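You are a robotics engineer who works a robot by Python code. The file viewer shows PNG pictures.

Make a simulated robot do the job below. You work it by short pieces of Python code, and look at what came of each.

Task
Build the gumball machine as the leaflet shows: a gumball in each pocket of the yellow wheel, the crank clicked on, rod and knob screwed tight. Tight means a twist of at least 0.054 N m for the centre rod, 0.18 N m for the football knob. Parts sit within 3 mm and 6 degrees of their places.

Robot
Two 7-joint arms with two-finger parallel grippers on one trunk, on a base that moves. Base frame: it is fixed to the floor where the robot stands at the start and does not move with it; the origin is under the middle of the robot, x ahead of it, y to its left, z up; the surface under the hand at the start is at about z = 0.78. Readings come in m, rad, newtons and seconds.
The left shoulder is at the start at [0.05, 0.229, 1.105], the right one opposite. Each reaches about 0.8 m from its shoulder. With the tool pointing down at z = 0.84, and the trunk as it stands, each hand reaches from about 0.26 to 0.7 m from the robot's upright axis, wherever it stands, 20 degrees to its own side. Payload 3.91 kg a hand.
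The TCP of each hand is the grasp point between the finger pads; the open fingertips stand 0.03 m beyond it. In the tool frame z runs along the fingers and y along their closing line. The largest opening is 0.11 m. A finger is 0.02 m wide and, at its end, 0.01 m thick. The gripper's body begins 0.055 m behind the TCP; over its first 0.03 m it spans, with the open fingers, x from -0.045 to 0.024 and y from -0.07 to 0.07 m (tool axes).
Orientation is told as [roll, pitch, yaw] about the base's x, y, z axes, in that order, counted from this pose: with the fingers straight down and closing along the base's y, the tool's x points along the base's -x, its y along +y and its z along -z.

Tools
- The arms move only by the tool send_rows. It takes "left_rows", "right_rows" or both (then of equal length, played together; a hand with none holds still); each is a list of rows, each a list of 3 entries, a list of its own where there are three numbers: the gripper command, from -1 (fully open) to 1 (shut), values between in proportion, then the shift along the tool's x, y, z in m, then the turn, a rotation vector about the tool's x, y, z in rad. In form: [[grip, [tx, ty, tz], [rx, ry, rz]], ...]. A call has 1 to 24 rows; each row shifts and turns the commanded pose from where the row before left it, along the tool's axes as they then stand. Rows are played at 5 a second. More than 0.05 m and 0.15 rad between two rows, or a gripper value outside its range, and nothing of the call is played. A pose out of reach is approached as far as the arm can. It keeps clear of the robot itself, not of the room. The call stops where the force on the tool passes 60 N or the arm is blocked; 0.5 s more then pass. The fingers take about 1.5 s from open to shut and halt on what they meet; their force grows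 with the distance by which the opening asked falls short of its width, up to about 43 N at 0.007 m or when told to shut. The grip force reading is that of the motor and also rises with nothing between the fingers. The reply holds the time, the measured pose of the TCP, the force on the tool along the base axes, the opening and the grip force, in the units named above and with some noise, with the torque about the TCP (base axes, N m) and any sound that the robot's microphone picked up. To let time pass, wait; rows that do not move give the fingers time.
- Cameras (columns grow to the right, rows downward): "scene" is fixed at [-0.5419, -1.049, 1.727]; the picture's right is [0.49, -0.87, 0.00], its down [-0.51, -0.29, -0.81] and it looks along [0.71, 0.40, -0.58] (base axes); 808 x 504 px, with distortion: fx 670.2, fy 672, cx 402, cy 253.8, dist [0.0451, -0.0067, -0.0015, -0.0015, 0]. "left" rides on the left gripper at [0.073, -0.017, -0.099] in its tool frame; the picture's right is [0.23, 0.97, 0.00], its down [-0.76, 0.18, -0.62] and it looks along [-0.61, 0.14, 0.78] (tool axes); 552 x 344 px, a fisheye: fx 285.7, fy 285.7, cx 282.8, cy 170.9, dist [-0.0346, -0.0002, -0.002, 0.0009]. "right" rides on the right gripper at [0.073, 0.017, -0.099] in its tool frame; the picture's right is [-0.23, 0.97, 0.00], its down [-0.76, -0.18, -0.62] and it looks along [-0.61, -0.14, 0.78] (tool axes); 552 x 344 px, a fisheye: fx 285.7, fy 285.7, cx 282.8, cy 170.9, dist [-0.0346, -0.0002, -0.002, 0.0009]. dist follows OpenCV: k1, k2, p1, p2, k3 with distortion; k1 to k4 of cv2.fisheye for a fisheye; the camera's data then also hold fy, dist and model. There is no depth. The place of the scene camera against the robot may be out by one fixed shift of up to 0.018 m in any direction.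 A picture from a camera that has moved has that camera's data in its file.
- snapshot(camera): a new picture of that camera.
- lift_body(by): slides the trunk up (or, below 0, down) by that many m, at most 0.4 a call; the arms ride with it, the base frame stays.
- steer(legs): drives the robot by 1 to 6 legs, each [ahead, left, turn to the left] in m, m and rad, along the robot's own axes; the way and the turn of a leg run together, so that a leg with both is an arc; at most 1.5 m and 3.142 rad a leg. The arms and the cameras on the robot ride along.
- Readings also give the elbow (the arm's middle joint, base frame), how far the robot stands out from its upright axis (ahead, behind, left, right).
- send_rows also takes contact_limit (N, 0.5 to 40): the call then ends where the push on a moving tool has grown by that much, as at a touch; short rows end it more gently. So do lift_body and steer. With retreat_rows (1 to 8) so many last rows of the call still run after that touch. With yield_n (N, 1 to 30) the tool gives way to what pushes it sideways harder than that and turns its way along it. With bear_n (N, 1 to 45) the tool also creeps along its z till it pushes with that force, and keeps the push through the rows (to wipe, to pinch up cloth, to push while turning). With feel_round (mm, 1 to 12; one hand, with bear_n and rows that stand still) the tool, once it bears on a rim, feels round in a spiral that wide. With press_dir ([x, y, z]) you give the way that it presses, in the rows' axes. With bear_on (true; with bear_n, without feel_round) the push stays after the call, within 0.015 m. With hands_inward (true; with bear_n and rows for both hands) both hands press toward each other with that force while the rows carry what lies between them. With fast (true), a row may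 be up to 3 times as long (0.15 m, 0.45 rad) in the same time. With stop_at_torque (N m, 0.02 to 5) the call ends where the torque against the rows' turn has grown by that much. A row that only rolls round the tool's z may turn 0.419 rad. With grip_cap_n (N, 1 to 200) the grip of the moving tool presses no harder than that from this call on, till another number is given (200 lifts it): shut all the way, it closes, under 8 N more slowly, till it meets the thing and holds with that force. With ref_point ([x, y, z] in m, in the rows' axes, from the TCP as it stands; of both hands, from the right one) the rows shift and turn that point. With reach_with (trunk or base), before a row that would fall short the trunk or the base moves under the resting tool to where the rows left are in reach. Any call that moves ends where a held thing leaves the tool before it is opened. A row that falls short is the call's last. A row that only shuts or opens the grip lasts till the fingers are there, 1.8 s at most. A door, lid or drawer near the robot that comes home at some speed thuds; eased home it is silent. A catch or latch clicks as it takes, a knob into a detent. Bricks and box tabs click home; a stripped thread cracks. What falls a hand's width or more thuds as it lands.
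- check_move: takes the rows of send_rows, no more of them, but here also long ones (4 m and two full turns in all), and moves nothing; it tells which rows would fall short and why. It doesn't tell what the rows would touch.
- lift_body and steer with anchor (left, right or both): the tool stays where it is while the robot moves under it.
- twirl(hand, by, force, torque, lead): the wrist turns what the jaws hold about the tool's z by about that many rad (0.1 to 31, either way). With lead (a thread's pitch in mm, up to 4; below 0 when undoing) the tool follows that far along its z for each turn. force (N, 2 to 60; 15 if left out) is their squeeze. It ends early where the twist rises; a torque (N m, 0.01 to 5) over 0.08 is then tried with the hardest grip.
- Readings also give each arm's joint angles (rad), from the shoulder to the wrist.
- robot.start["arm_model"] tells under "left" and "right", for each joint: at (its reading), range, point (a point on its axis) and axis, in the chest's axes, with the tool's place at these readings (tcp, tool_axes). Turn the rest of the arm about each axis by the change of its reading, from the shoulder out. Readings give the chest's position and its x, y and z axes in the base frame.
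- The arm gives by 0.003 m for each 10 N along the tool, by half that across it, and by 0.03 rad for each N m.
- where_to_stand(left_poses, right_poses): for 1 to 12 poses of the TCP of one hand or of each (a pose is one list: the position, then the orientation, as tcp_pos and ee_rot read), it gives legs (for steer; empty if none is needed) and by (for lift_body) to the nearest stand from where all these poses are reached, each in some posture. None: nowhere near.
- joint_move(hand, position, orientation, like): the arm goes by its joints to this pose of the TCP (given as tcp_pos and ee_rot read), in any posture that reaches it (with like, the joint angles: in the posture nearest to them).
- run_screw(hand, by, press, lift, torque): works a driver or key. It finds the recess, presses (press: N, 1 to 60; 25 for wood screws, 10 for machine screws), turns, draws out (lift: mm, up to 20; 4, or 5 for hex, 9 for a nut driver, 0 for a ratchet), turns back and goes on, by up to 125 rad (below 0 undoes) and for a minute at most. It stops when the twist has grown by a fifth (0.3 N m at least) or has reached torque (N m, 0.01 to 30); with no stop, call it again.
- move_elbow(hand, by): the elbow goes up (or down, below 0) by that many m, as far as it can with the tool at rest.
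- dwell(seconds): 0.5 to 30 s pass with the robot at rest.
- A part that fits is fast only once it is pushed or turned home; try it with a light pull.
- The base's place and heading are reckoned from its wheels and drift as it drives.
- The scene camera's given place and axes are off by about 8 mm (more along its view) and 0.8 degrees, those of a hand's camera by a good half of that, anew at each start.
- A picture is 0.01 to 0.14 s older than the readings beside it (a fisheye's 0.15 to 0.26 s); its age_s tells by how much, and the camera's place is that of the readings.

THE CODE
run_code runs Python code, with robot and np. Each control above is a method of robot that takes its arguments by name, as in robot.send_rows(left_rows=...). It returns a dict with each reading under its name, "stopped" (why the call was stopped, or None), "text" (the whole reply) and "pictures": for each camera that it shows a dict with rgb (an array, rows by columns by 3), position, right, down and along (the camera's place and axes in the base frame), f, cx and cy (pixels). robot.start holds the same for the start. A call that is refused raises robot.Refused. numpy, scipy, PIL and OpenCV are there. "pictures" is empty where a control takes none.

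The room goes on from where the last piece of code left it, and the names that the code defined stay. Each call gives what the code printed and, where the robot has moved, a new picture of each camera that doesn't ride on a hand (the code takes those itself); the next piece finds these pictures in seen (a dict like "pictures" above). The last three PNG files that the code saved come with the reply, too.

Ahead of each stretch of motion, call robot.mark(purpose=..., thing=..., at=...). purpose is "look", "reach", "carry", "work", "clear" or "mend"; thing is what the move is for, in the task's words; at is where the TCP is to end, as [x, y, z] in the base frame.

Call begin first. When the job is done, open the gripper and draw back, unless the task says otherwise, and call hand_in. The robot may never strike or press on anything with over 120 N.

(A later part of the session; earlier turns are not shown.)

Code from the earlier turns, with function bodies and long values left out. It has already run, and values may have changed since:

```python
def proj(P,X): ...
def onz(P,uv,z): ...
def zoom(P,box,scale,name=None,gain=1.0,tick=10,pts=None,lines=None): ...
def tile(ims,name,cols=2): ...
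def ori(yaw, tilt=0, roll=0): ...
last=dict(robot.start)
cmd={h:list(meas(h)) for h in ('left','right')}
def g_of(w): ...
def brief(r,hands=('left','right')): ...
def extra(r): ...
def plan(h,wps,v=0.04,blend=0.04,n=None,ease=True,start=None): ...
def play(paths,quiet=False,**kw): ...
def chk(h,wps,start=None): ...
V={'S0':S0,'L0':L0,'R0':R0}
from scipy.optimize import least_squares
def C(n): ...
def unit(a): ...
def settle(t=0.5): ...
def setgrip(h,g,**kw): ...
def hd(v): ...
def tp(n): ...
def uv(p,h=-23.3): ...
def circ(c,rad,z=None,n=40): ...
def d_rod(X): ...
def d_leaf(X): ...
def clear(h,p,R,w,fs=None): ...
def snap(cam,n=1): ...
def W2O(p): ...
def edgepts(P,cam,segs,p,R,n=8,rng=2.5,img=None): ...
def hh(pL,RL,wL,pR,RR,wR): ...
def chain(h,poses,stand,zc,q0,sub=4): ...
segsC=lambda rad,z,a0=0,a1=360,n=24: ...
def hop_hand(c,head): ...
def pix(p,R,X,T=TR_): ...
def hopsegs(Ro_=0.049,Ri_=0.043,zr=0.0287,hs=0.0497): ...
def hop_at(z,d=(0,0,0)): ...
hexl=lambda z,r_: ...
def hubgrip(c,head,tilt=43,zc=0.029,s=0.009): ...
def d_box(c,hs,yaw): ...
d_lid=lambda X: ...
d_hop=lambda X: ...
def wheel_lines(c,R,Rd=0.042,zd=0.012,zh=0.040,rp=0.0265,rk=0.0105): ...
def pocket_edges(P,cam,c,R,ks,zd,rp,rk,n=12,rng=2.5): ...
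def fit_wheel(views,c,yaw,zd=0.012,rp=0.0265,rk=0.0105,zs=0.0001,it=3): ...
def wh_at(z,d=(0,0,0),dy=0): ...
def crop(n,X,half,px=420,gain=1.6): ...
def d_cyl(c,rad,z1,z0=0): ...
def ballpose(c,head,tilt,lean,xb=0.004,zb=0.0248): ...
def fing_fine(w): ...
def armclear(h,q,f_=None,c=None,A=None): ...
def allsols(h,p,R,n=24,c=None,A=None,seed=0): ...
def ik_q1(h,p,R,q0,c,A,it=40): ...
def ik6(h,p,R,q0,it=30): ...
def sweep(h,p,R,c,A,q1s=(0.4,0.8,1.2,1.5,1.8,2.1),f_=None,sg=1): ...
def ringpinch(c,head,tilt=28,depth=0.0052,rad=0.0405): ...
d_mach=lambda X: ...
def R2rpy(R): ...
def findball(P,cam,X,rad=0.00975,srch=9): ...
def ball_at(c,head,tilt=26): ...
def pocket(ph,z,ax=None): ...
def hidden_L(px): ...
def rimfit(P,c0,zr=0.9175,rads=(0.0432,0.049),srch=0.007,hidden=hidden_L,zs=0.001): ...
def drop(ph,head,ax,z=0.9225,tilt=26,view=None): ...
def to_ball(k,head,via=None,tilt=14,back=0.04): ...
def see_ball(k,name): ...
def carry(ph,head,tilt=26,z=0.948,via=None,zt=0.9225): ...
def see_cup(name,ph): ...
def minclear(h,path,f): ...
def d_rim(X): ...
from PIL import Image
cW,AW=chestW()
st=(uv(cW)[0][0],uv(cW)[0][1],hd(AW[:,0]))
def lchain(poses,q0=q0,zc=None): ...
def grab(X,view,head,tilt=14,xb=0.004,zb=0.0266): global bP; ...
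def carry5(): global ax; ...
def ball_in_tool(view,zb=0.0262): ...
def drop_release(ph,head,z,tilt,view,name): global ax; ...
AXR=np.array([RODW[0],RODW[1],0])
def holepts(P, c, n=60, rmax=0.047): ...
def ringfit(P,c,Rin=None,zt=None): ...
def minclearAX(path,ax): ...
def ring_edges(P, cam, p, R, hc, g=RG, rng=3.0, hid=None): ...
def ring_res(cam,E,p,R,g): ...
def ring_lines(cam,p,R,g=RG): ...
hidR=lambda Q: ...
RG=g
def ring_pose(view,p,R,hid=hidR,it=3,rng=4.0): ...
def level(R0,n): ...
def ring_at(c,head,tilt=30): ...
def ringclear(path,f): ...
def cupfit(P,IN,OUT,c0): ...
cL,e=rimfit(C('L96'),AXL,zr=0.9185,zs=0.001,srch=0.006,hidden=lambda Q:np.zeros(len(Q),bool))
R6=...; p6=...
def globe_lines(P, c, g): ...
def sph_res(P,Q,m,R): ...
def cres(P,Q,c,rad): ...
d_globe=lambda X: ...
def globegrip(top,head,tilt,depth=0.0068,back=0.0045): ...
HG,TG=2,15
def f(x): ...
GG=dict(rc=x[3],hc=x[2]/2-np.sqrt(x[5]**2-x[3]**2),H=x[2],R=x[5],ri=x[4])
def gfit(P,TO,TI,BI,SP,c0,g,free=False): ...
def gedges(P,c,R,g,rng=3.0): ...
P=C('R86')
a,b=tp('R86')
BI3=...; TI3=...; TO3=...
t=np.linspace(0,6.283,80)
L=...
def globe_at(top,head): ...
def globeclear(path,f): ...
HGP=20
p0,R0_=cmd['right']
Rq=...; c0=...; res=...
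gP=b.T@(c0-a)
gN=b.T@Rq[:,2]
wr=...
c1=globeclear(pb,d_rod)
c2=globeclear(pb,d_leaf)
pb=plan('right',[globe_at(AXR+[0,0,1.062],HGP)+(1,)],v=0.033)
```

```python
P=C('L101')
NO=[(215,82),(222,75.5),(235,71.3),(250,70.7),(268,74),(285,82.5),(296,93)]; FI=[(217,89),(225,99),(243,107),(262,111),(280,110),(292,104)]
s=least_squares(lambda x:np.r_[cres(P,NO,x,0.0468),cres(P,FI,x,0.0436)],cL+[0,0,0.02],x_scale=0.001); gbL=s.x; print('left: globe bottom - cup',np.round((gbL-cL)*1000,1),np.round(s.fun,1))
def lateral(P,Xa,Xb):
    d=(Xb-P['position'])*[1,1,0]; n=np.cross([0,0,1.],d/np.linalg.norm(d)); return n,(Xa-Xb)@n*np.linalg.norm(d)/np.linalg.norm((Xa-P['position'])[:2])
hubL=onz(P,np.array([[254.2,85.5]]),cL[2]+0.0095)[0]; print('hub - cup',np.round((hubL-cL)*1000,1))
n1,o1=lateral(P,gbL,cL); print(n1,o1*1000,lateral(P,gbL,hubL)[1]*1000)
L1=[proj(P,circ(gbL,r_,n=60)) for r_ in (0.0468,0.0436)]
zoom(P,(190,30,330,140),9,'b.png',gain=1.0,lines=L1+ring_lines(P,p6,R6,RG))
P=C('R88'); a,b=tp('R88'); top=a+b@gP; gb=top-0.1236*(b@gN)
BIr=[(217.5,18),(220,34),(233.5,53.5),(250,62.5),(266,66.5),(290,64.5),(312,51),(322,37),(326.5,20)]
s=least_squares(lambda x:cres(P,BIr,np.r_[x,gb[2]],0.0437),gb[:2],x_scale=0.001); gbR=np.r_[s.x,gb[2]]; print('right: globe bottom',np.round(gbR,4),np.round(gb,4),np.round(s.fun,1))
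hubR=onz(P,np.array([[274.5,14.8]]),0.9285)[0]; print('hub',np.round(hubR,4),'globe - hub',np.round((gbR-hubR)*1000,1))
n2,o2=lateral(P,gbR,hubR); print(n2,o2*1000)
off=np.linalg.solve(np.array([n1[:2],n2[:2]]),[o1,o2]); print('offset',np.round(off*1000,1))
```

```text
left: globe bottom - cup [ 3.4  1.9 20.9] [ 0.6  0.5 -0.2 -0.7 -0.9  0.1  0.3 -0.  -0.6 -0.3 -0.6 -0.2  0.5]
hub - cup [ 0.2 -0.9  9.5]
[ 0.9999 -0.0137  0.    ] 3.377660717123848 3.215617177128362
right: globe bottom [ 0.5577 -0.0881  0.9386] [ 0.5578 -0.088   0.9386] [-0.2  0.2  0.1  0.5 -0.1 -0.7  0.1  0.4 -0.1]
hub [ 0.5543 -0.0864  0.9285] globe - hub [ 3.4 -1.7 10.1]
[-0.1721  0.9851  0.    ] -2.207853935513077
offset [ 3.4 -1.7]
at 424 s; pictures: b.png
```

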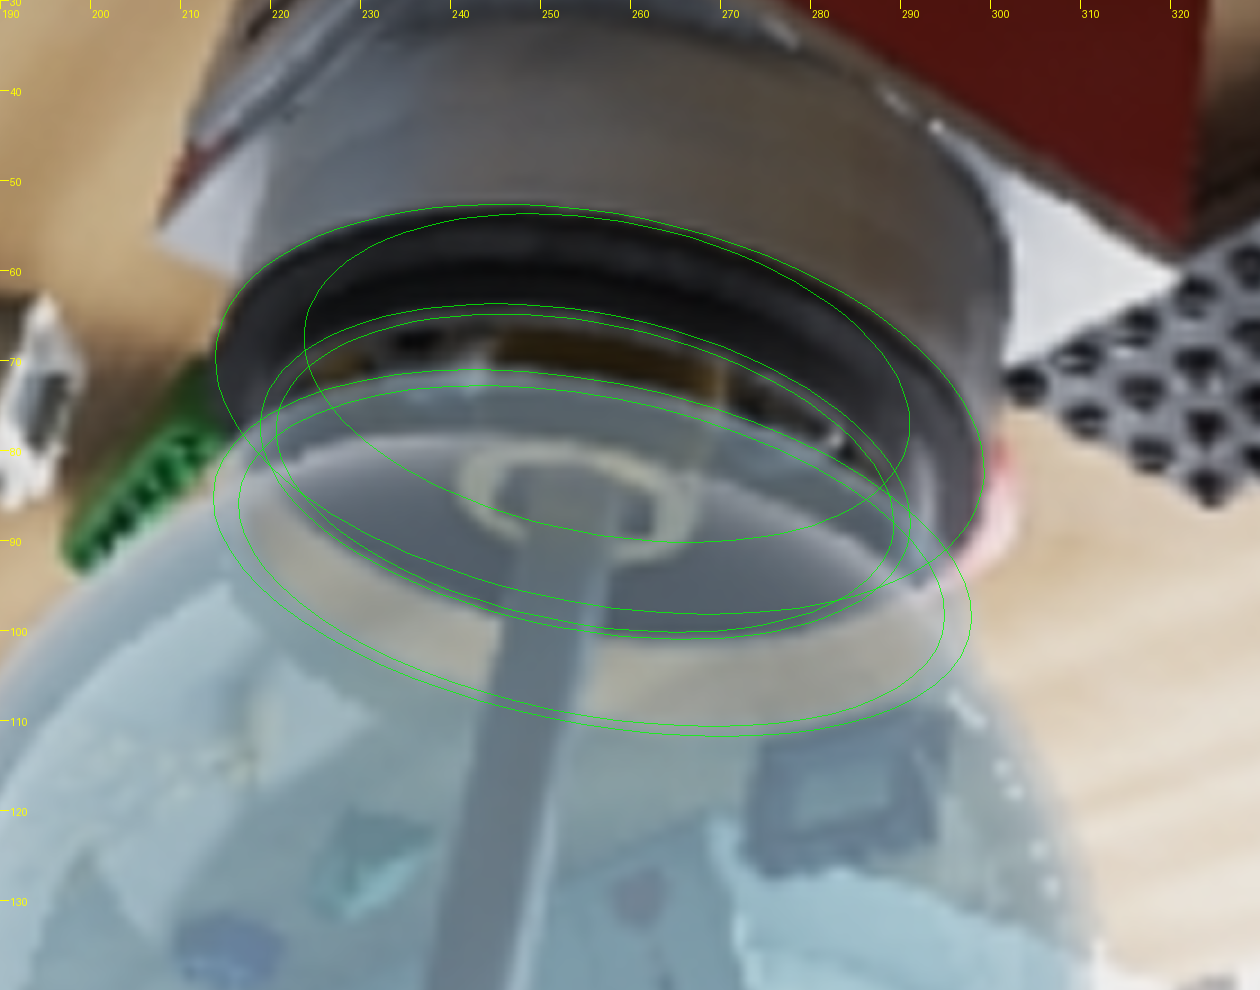

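```python
p0,R0_=cmd['right']; dxy=np.array([-0.0032,0.0017,0])
path=[(p0+dxy*min(1,k/2)+[0,0,-d],R0_,1) for k,d in zip(range(1,9),(0.002,0.005,0.008,0.011,0.014,0.017,0.0195,0.0215))]
r=play({'right':path},contact_limit=3)
V['R89']=snap('right',8); V['L102']=snap('left',8); print(np.round((tp('R89')[0]-tp('R88')[0])*1000,1))
zoom(C('R89'),(190,0,360,110),8,'a.png',gain=1.2)
zoom(C('L102'),(190,30,330,140),9,'b.png',gain=1.3,lines=[proj(C('L102'),circ(cL+[0,0,0.002],r_,n=60)) for r_ in (0.0468,)])
```

```text
> right joints allow a turn about the tool's z of: [5.411, -1.047]
  > stops so far: 1
  > stopped in row 8 (right hand): the force on the tool changed by as much as was asked; the commanded pose now lies on the row's line, as far along as the tool got
t=425.6 stop=stopped in row 8 (right hand): the force on the tool changed by as much as was asked; the commanded pose now lies on the row's line, as far along as the tool got
 right p=[ 0.5525 -0.0944  1.0697] rpy=[ -0.5 -15.   19.1] F=[0.2, -0.5, -1.6] T=[0.0, 0.0, 0.02] open=0.0945 gf=23.4 q=[ 2.    0.08 -1.9   1.78 -1.46  1.13 -1.92]
  err right [0. 0. 0.] [0. 0. 0.]
[ -3.7   2.1 -16.1]
at 426 s; pictures: scene, a.png, b.png
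```

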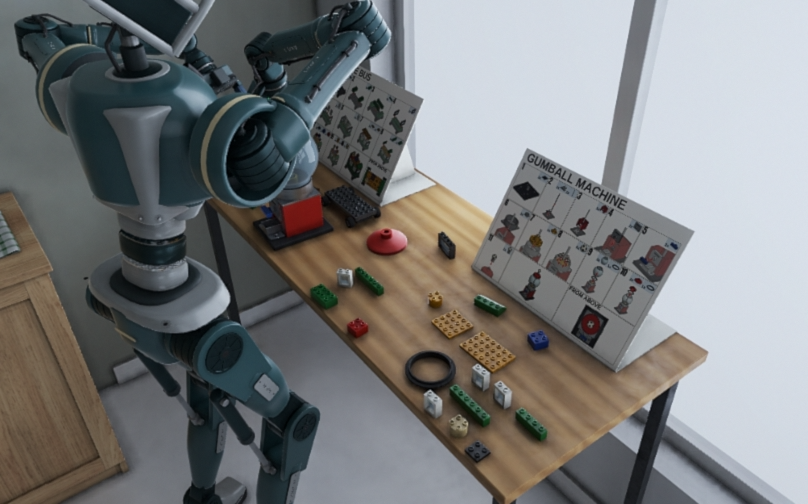

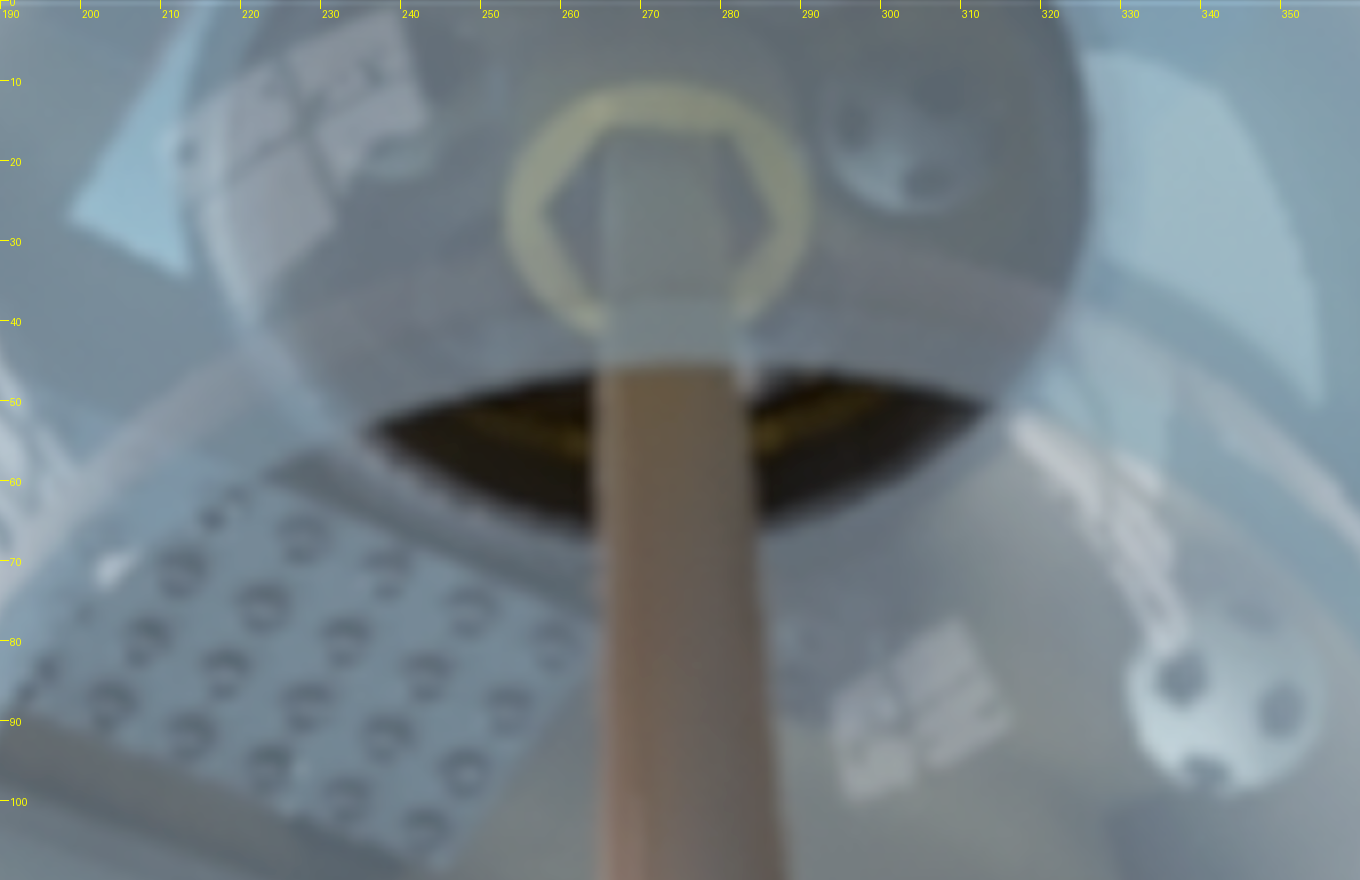

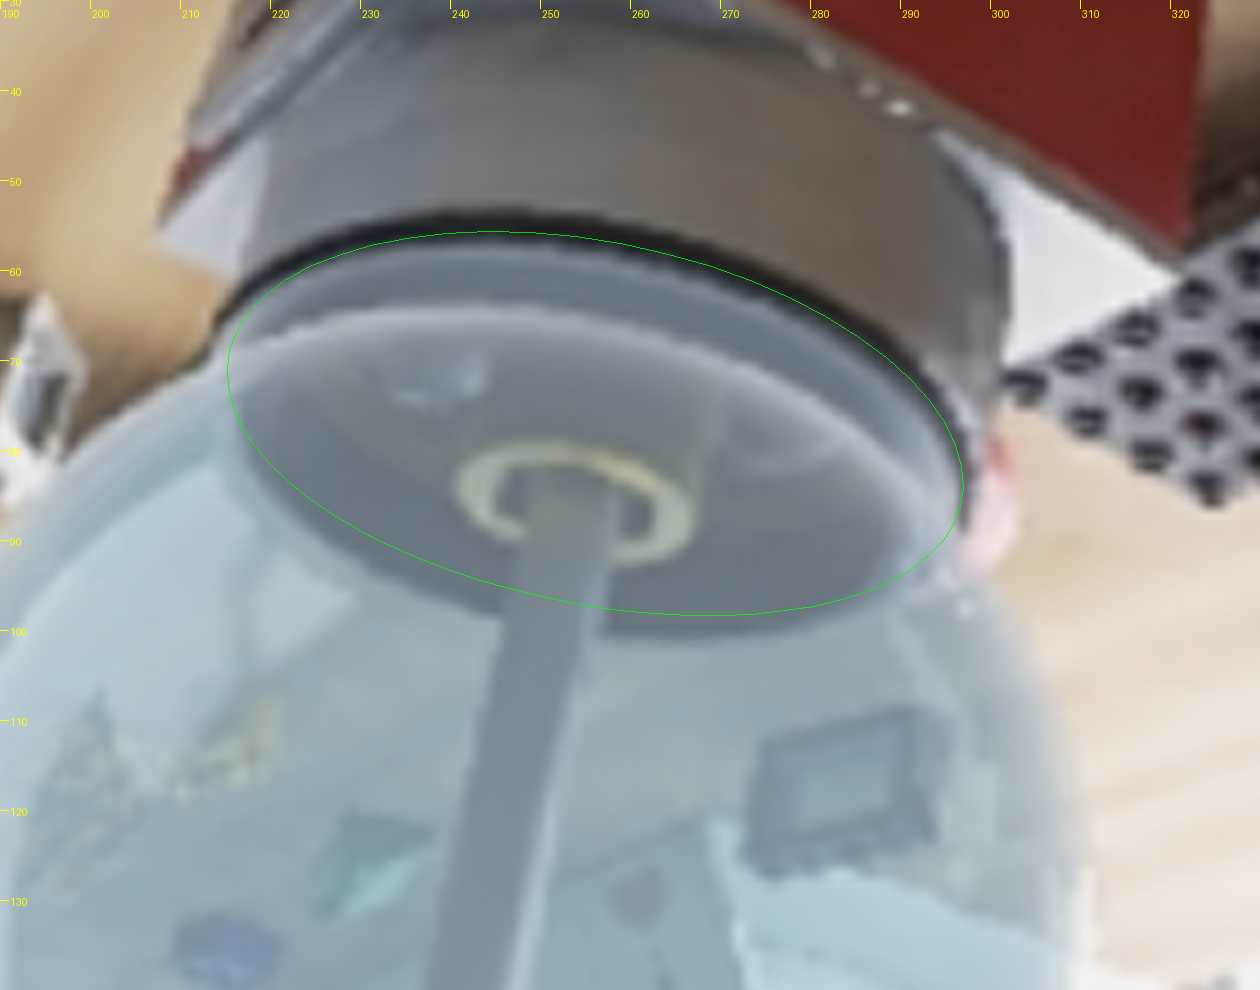

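```python
p0,R0_=cmd['right']
r=play({'right':[(p0+[0,0,-d],R0_,1) for d in (0.001,0.002,0.002,0.002)]},quiet=True); brief(r,['right']); extra(r)
V['L103']=snap('left',8)
zoom(C('L103'),(190,30,330,140),9,'b.png',gain=1.3,lines=[proj(C('L103'),circ(cL+[0,0,0.002],r_,n=60)) for r_ in (0.0468,)])
```

```text
t=426.5 stop=None
 right p=[ 0.5529 -0.0943  1.0692] rpy=[ -0.5 -15.   19.1] F=[0.3, -0.4, 2.3] T=[-0.01, 0.07, -0.02] open=0.0945 gf=23.1 q=[ 1.99  0.08 -1.9   1.78 -1.46  1.12 -1.92]
  > right joints allow a turn about the tool's z of: [5.411, -1.047]
  > stops so far: 1
at 427 s; pictures: scene, b.png
```

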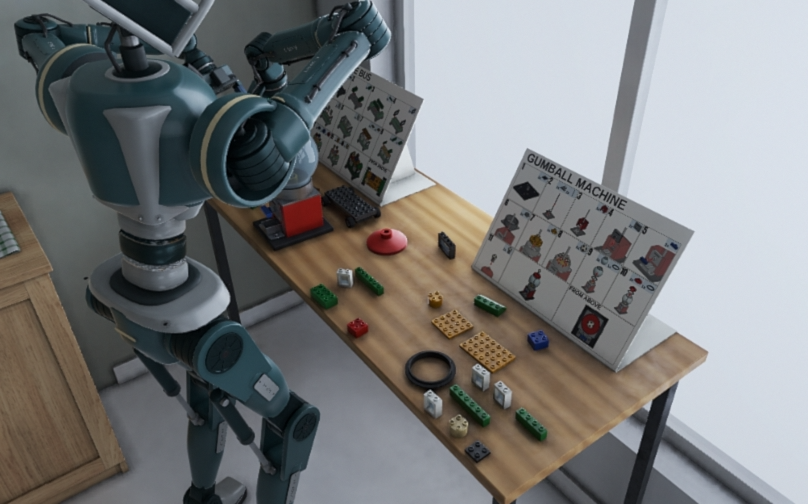

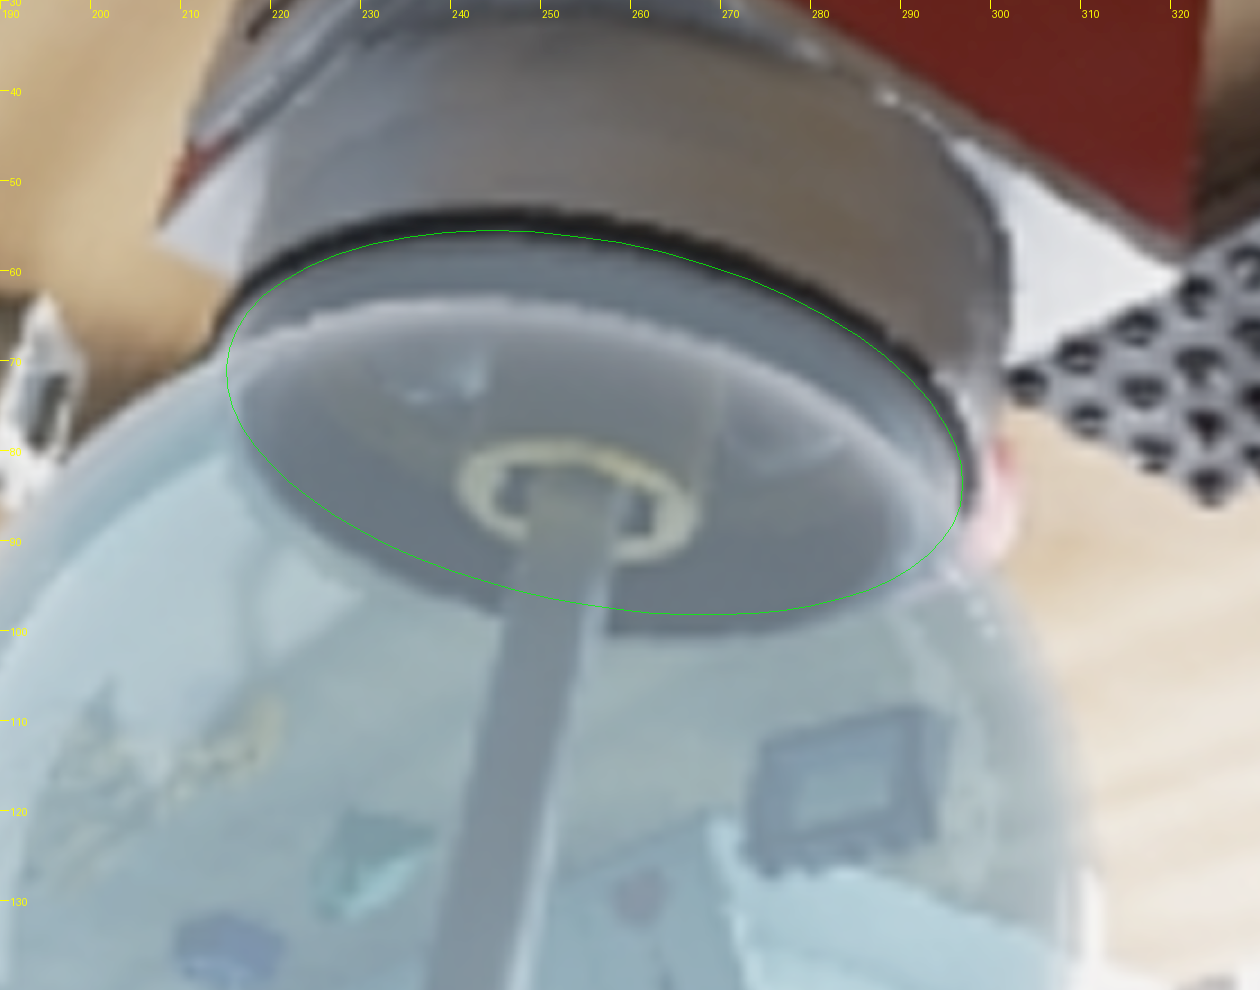

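```python
V['S90']=snap('scene',8); P=C('S90')
RB0=np.array([0.26,-0.635,0.7942]); q=proj(P,RB0[None])[0]; print(q)
pB,RB_,e,E=ring_pose('S90',onz(P,np.array([[430.3,368]]),0.7942)[0],np.eye(3),hid=None,rng=2.0); print(pB,RB_[:,2],e)
d=pB-P['position']; RB=P['position']+d*(0.7942-P['position'][2])/d[2]; print(RB,uv(RB))
zoom(P,(370,290,540,460),7,'a.png',gain=1.5,lines=ring_lines(P,RB,np.eye(3),RG))
for nm,px,z in (('win1',(433,403),0.80),('green',(456,392),0.795),('win2',(481,377),0.80),('plate',(470,352),0.785),('red',(358,327),0.795)): print(nm,np.round((onz(P,np.array([px],float),z)[0]-RB)*1000))
p0,R0_=cmd['right']; qr=np.array(last['right_joint angles'])
for head,tilt in ((-70,28),(-50,28),(-30,28),(-50,15),(-30,15),(-10,20)):
    pr,Rr=ringpinch(RB,head,tilt)
    wr=[(p0+[0,0,0.07],R0_),(np.array([0.52,-0.30,1.10]),ori(0,18,0)),(np.array([0.38,-0.56,0.95]),ori(head+15,tilt,0)),(pr-0.03*Rr[:,2]+[0,0,0.01],Rr),(pr,Rr)]
    print(head,tilt); chk('right',wr)
    print('   ',[(round(float(o[1]),1),round(float(o[2]),2)) for o in chain('right',wr,st,cW[2],qr)],np.round(chain('right',wr,st,cW[2],qr)[-1][0],2))
```

```text
[433.1057 370.5985]
[ 0.2088 -0.6549  0.8606] [0.0067 0.0359 0.9993] 0.39
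[ 0.2674 -0.6245  0.7942] [[ 0.4926 -0.4678  0.7942]]
win1 [-83. -50.   6.]
green [-36. -73.   1.]
win2 [ 16. -99.   6.]
plate [ 81. -47.  -9.]
red [ 26. 182.   1.]
-70 28
right hand would fall short: row 3, 4, 5 (row 3: joint 4 at its end (1 is at the shoulder); short by 0.19 m and 0.559 rad; another posture of the arm reaches the last pose; with reach_with the robot looks for a place from which the rows are in reach)
    [(0.0, 0.52), (0.0, 0.26), (0.0, 0.02), (42.9, 0.02), (58.2, 0.02)] [ 1.8   2.36 -2.55  2.22 -2.84  0.96 -1.48]
-50 28
right hand would fall short: row 3, 4, 5 (row 3: joint 4 at its end (1 is at the shoulder); short by 0.201 m and 0.384 rad; another posture of the arm reaches the last pose; with reach_with the robot looks for a place from which the rows are in reach)
    [(0.0, 0.52), (0.0, 0.26), (0.0, 0.02), (0.0, 0.05), (20.3, 0.02)] [ 1.8   2.48 -2.55  2.14 -2.8   0.71 -2.04]
-30 28
right hand would fall short: row 3, 4, 5 (row 3: joint 4 at its end (1 is at the shoulder); short by 0.201 m and 0.192 rad; another posture of the arm reaches the last pose; with reach_with the robot looks for a place from which the rows are in reach)
    [(0.0, 0.52), (0.0, 0.26), (0.0, 0.07), (0.0, 0.18), (0.0, 0.04)] [ 1.66  2.34 -2.52  2.04 -2.6   0.43 -2.38]
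-50 15
every row is in reach
    [(0.0, 0.52), (0.0, 0.26), (0.0, 0.13), (0.0, 0.32), (0.0, 0.2)] [ 1.36  2.04 -2.37  2.08 -2.51  0.59 -1.77]
-30 15
every row is in reach
    [(0.0, 0.52), (0.0, 0.26), (0.0, 0.15), (0.0, 0.4), (0.0, 0.31)] [ 1.2   1.98 -2.25  2.01 -2.39  0.41 -2.15]
-10 20
every row is in reach
    [(0.0, 0.52), (0.0, 0.26), (0.0, 0.13), (0.0, 0.37), (0.0, 0.39)] [ 1.04  1.94 -2.18  1.94 -2.41  0.16 -2.42]
at 427 s; pictures: scene, a.png
```

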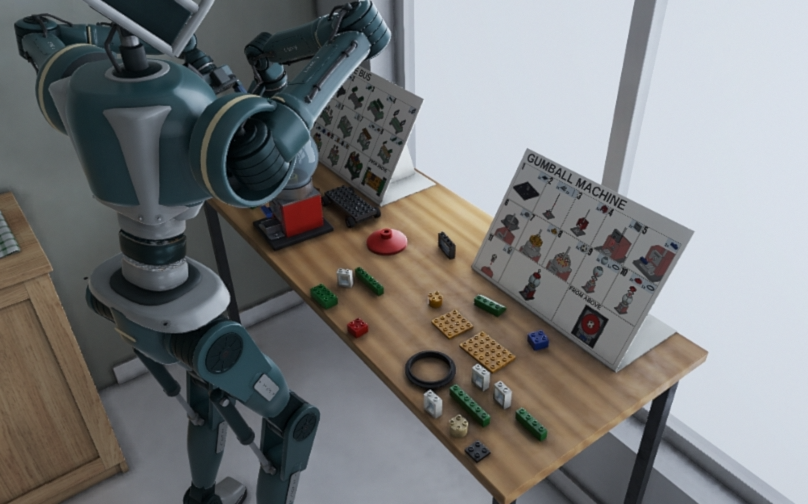

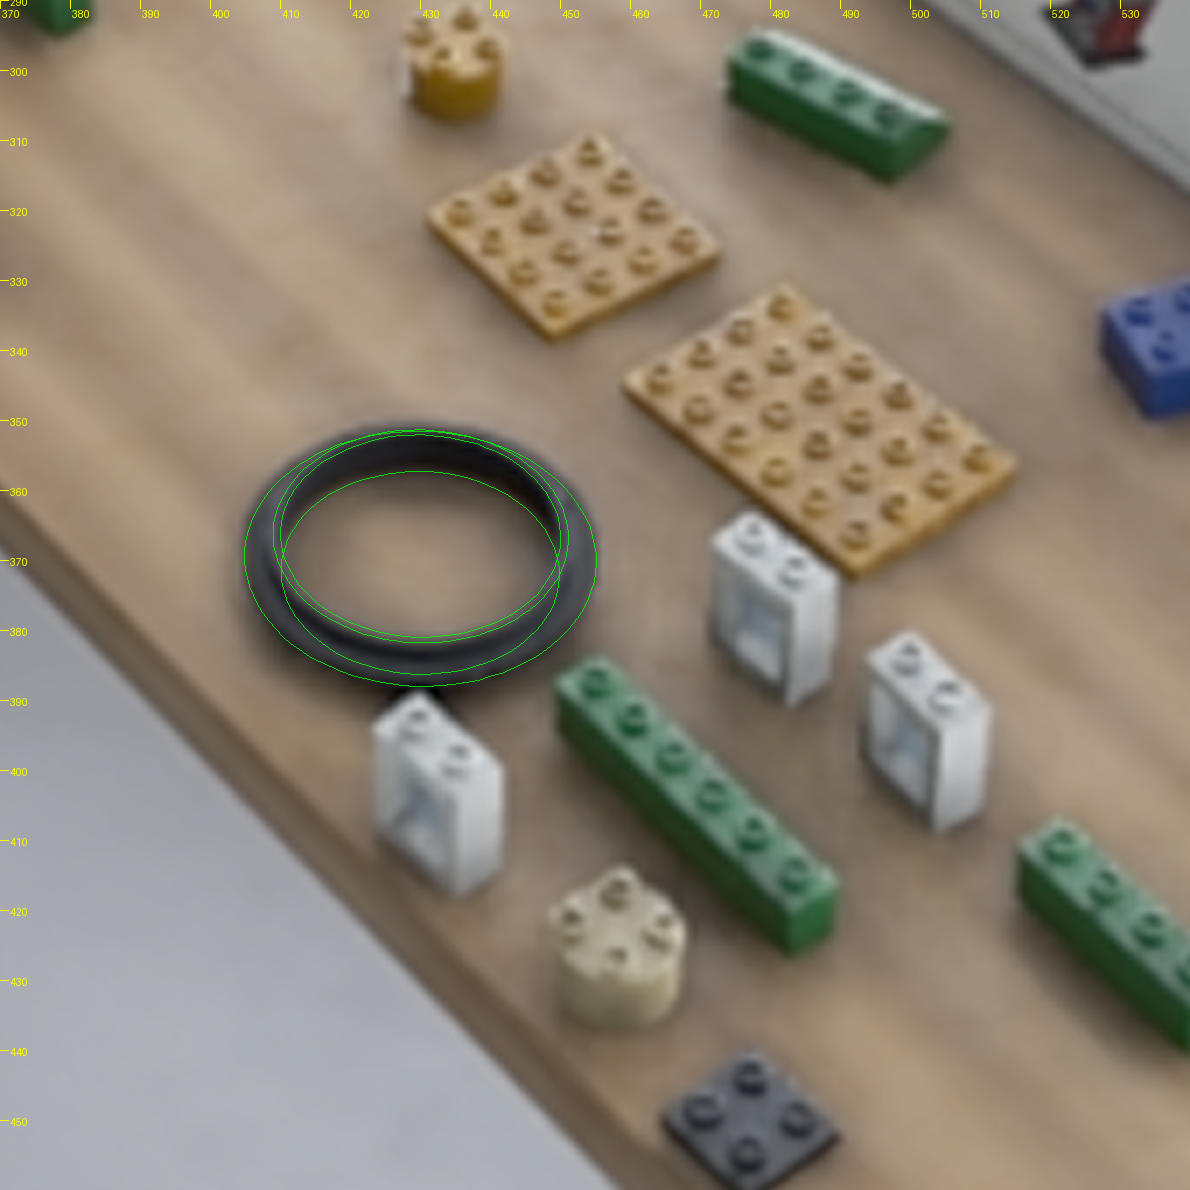

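```python
def pinchL(c,head,tilt=10,depth=0.005,rad=0.0400):
    R=ori(head,tilt,0); corner=np.array(c)+rad*R[:,1]-0.0092*unit(head)-[0,0,depth]
    return corner-R@[0.010,0,0.030],R
d_glb=lambda X: np.linalg.norm(X-(AXR+[0,0,0.9825]),axis=1)-0.072
for head,hp in ((-35,5),(-20,10)):
    pr,Rr=pinchL(RB,head)
    wr=[(p0+[0,0,0.0],R0_,-1),(p0-0.03*unit(20)+[0,0,0.03],R0_,-1),(p0-0.085*unit(35)+[0,0,0.05],R0_,-1),(np.array([0.475,-0.34,1.06]),ori(0,12,0),g_of(0.06)),(np.array([0.37,-0.56,0.93]),ori(head+10,10,0),g_of(0.02)),(pr-0.03*Rr[:,2]+[0,0,0.005],Rr,g_of(0.018)),(pr,Rr,0),
        (pr+[0,0,0.05],Rr,0),pinchL([0.40,-0.55,0.96],head+10)+(0,),pinchL([0.53,-0.22,1.13],hp)+(0,),pinchL(AXR+[0,0,1.135],hp)+(0,),pinchL(AXR+[0,0,1.052],hp)+(0,)]
    print(head); chk('right',wr)
    oo=chain('right',[w[:2] for w in wr],st,cW[2],qr); print('   ',[(round(float(o[1]),1),round(float(o[2]),2)) for o in oo],np.round(oo[6][0],2))
    print(hh(*cmd['left'],0.1,*wr[-1][:2],0.01)); clear('right',*wr[-1][:2],0.014,{'rod':d_rod})
    pb=plan('right',wr[1:6],v=0.042,blend=0.04); print(len(pb),minclear('right',pb,d_rod)[:8],minclear('right',pb,d_glb)[:8])
```

```text
-35
every row is in reach
    [(0.0, 0.5), (0.0, 0.55), (0.0, 0.41), (0.0, 0.13), (0.0, 0.19), (0.0, 0.25), (0.0, 0.35), (0.0, 0.23), (0.0, 0.12), (0.0, 0.33), (0.0, 0.36), (0.0, 0.36)] [ 1.04  1.79 -2.09  2.17 -2.49  0.64 -1.75]
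[(81, ('block', 'body')), (99, ('body', 'body')), (99, ('fing', 'fing'))]
 | rod: body 31 block 40 cam 96 fing 12 wrist 76
19 [ 19.  54.  66.  75.  95. 128. 161. 193.] [  4.  40.  55.  55.  61.  82. 111. 146.]
-20
every row is in reach
    [(0.0, 0.5), (0.0, 0.55), (0.0, 0.41), (0.0, 0.13), (0.0, 0.2), (0.0, 0.25), (0.0, 0.34), (0.0, 0.22), (0.0, 0.1), (0.0, 0.32), (0.0, 0.37), (0.0, 0.37)] [ 1.03  1.82 -2.11  2.17 -2.49  0.57 -2.03]
[(82, ('block', 'body')), (99, ('body', 'body')), (99, ('fing', 'fing'))]
 | rod: body 31 block 40 cam 96 fing 12 wrist 76
19 [ 19.  54.  66.  76.  97. 129. 163. 196.] [  4.  40.  55.  55.  62.  83. 114. 149.]
at 427 s; pictures: scene
```

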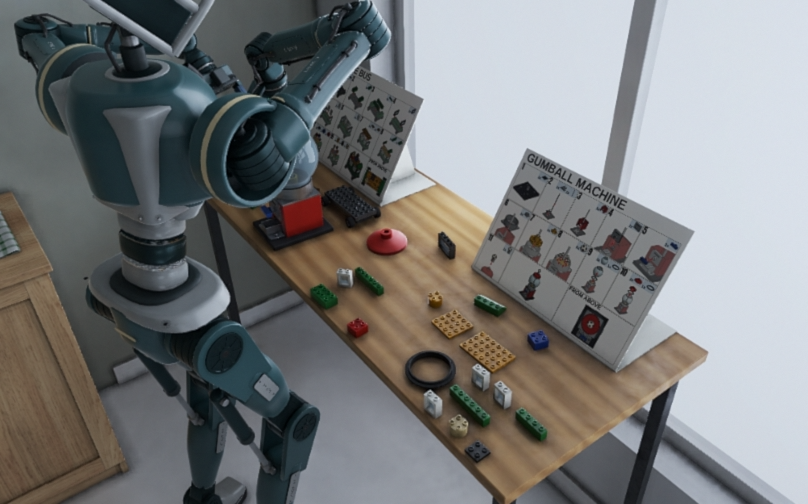

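```python
robot.mark(purpose='clear',thing='globe',at=W2O(p0+[0,0,0.075]))
r=setgrip('right',-1,quiet=True); brief(r,['right'])
V['R90']=snap('right',6); V['L104']=snap('left',6)
assert r['right_opening']>0.106
HB2=-25; pr,Rr=pinchL(RB,HB2); cmd['right'][0]=tp('R90')[0]; p0,R0_=cmd['right']
wr=[(p0+[0,0,0.085],R0_,-1),(np.array([0.50,-0.32,1.10]),ori(2,12,0),g_of(0.07)),(np.array([0.375,-0.555,0.94]),ori(HB2+8,10,0),g_of(0.02)),(pr-0.045*Rr[:,2]+[0,0,0.003],Rr,g_of(0.018))]
pb=plan('right',wr,v=0.042,blend=0.025); c1=minclear('right',pb,d_rod); c2=minclear('right',pb,d_glb); print(len(pb),c1[:8],c2[:8]); assert c1.min()>15
robot.mark(purpose='reach',thing='black ring',at=W2O(pr))
r=play({'right':pb},quiet=True); settle(); brief(last,['right'])
V['R91']=snap('right',8); P=C('R91'); V['L105']=snap('left',6)
zoom(P,(110,0,350,170),6,'a.png',gain=1.8,lines=ring_lines(P,RB,np.eye(3),RG))
zoom(C('L105'),(160,20,340,240),5,'b.png',gain=1.1)
```

```text
t=427.1 stop=None
 right p=[ 0.5524 -0.0934  1.0671] rpy=[ -0.5 -15.   19.1] F=[0.2, -0.5, -0.1] T=[-0.01, 0.01, -0.01] open=0.1101 gf=0.0 q=[ 1.99  0.07 -1.91  1.78 -1.46  1.12 -1.92]
20 [ 41.  47.  32.  17.  45.  87. 127. 168.] [ 19.  54.  65.  57.  58.  72.  97. 129.]
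t=432.1 stop=None
 right p=[ 0.2645 -0.5817  0.865 ] rpy=[  0.2 -10.  -25.8] F=[-0.4, 0.4, 0.4] T=[0.01, -0.01, 0.0] open=0.0182 gf=0.0 q=[ 1.41  2.09 -2.23  2.31 -2.27  0.82 -2.33]
at 432 s; pictures: scene, a.png, b.png
```

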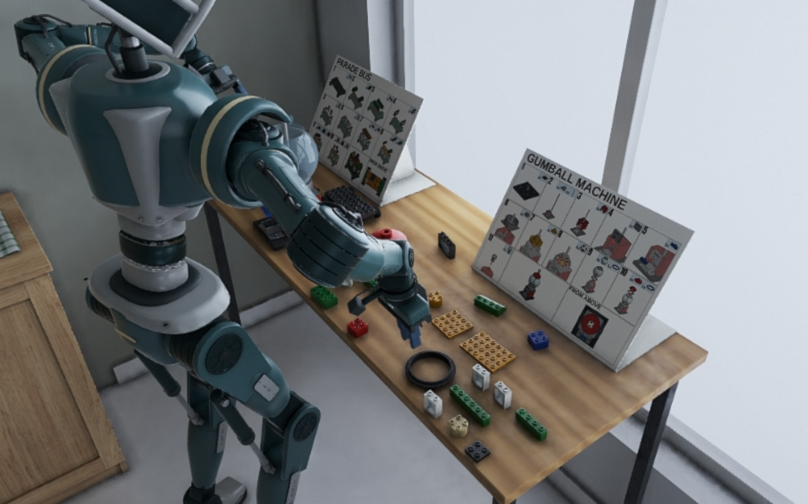

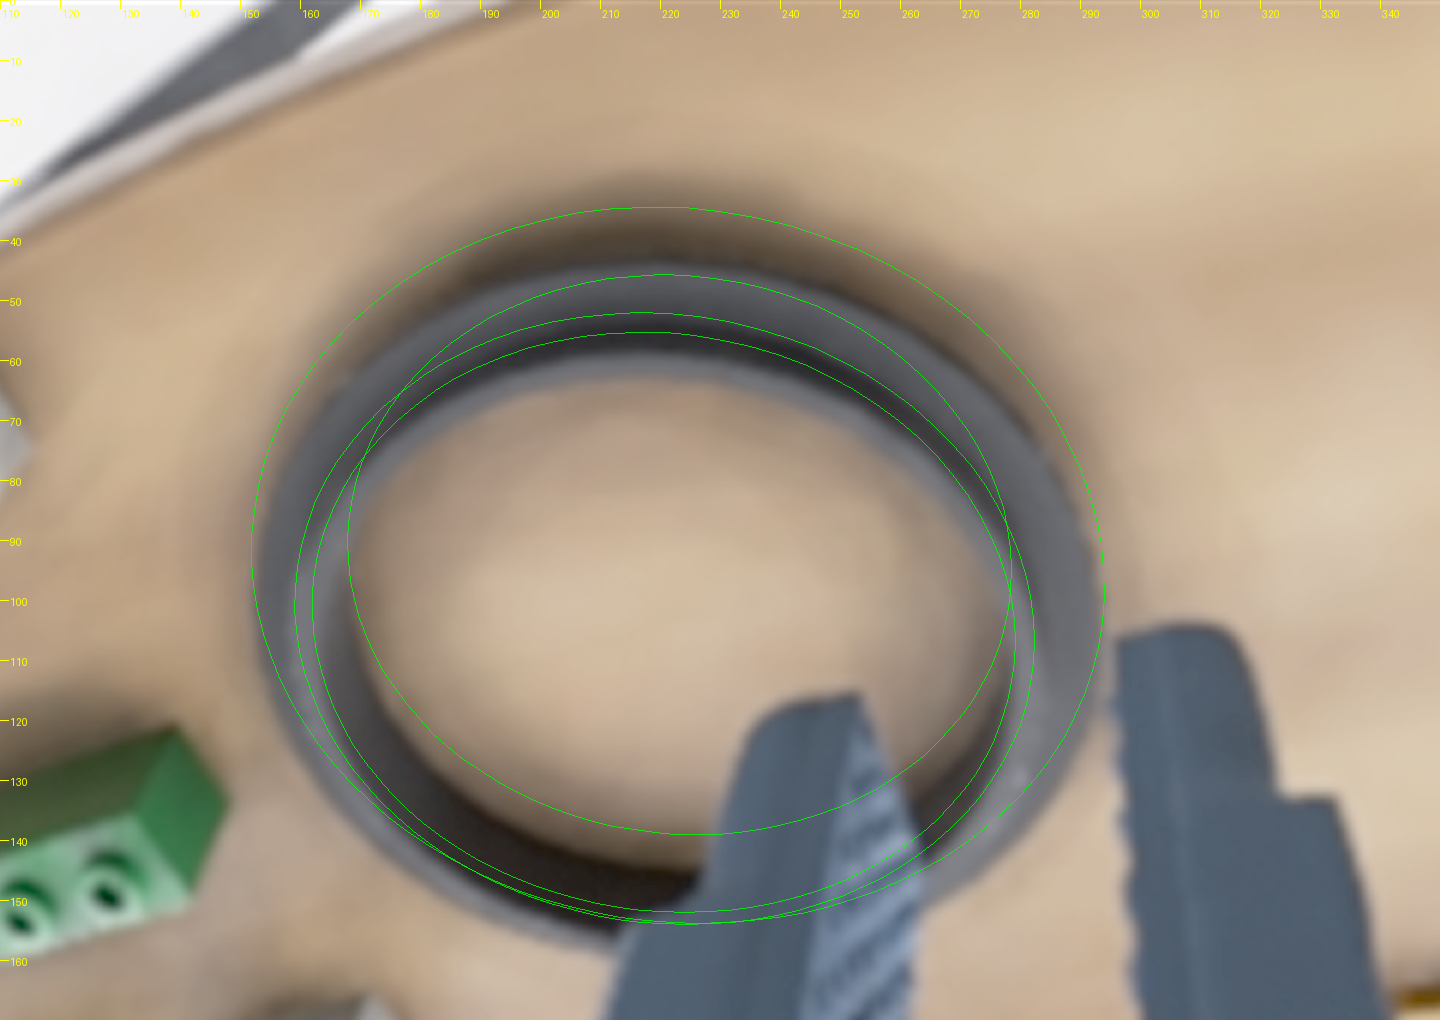

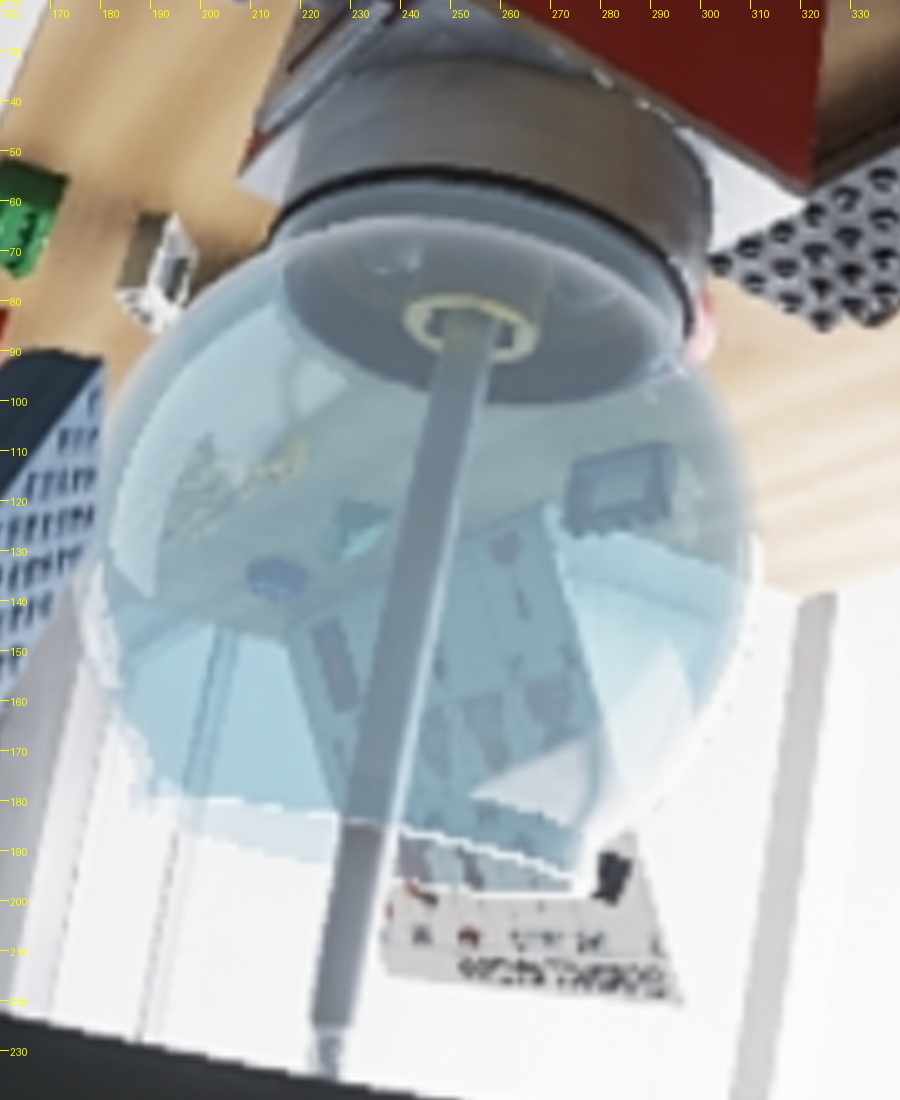

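```python
hidR2=lambda Q:((Q[:,1]>112)&(Q[:,0]>230-(Q[:,1]-135)*0.9)&(Q[:,0]<262+(Q[:,1]-135)*0.2))|((Q[:,1]>100)&(Q[:,0]>292))
def ring_level(view,p,hid,it=4):
    P=C(view); hc=hd(P['position']-p)
    for i in range(it):
        E=ring_edges(P,P,p,np.eye(3),hc,RG,rng=2.5 if i<2 else 1.5,hid=hid)
        s=least_squares(lambda x: ring_res(P,E,x,np.eye(3),RG),p,x_scale=0.001,loss='soft_l1',f_scale=0.4); p=s.x
    return p,np.median(abs(s.fun)),E
pB,e,E=ring_level('R91',RB+0.0058*unit(-25),hidR2); print(np.round(pB,4),e)
zoom(P,(110,0,350,170),6,'a.png',gain=1.8,lines=ring_lines(P,pB,np.eye(3),RG),pts=np.concatenate(list(E.values())))
```

```text
[ 0.2709 -0.6273  0.7958] 0.2262641770233555
at 432 s; pictures: a.png
```

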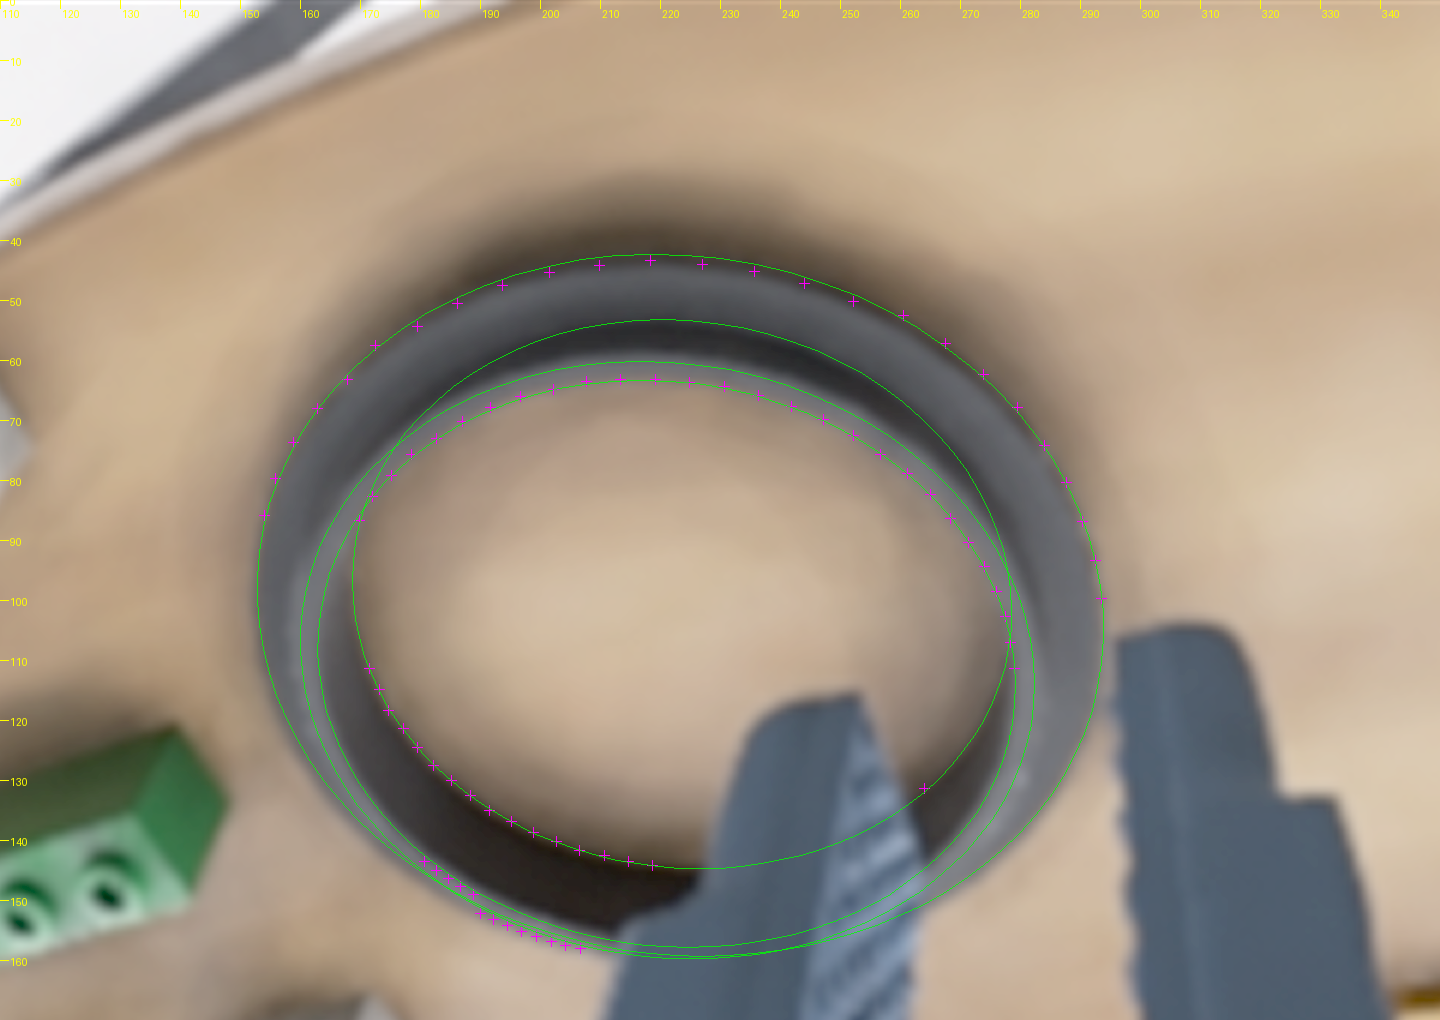

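```python
pr,Rr=pinchL(pB,HB2,depth=0.0048,rad=0.0402)
a,b=tp('R91'); cmd['right'][0]=a; e0=a-pr
pb=[(pr+e0*[s_**1.5,s_**1.5,s_],Rr,g_of(0.014)) for s_ in (0.72,0.38,0.14,0.03,0)]
r=play({'right':pb},quiet=True); brief(r,['right'])
V['R92']=snap('right',8); P=C('R92'); a,b=tp('R92')
hidR3=lambda Q:((Q[:,1]>110)&(Q[:,0]>232-(Q[:,1]-135)*0.9))|((Q[:,1]>100)&(Q[:,0]>284))
pB2,e,E=ring_level('R92',pB,hidR3); print(np.round(pB2,4),e,'hand error',np.round((a-pinchL(pB2,HB2,depth=0.0048,rad=0.0402)[0])*1000,1))
zoom(P,(90,30,350,210),5.5,'a.png',gain=1.8,lines=ring_lines(P,pB2,np.eye(3),RG),pts=np.concatenate(list(E.values())))
```

```text
t=433.4 stop=None
 right p=[ 0.2771 -0.5888  0.8234] rpy=[  0.2 -10.  -25.8] F=[0.0, 0.5, 0.2] T=[0.01, 0.03, 0.03] open=0.0133 gf=0.0 q=[ 1.27  1.86 -2.26  2.17 -2.42  0.65 -2.08]
[ 0.2712 -0.6268  0.7935] 0.5637015078478129 hand error [0.3 1.3 4.7]
at 433 s; pictures: scene, a.png
```

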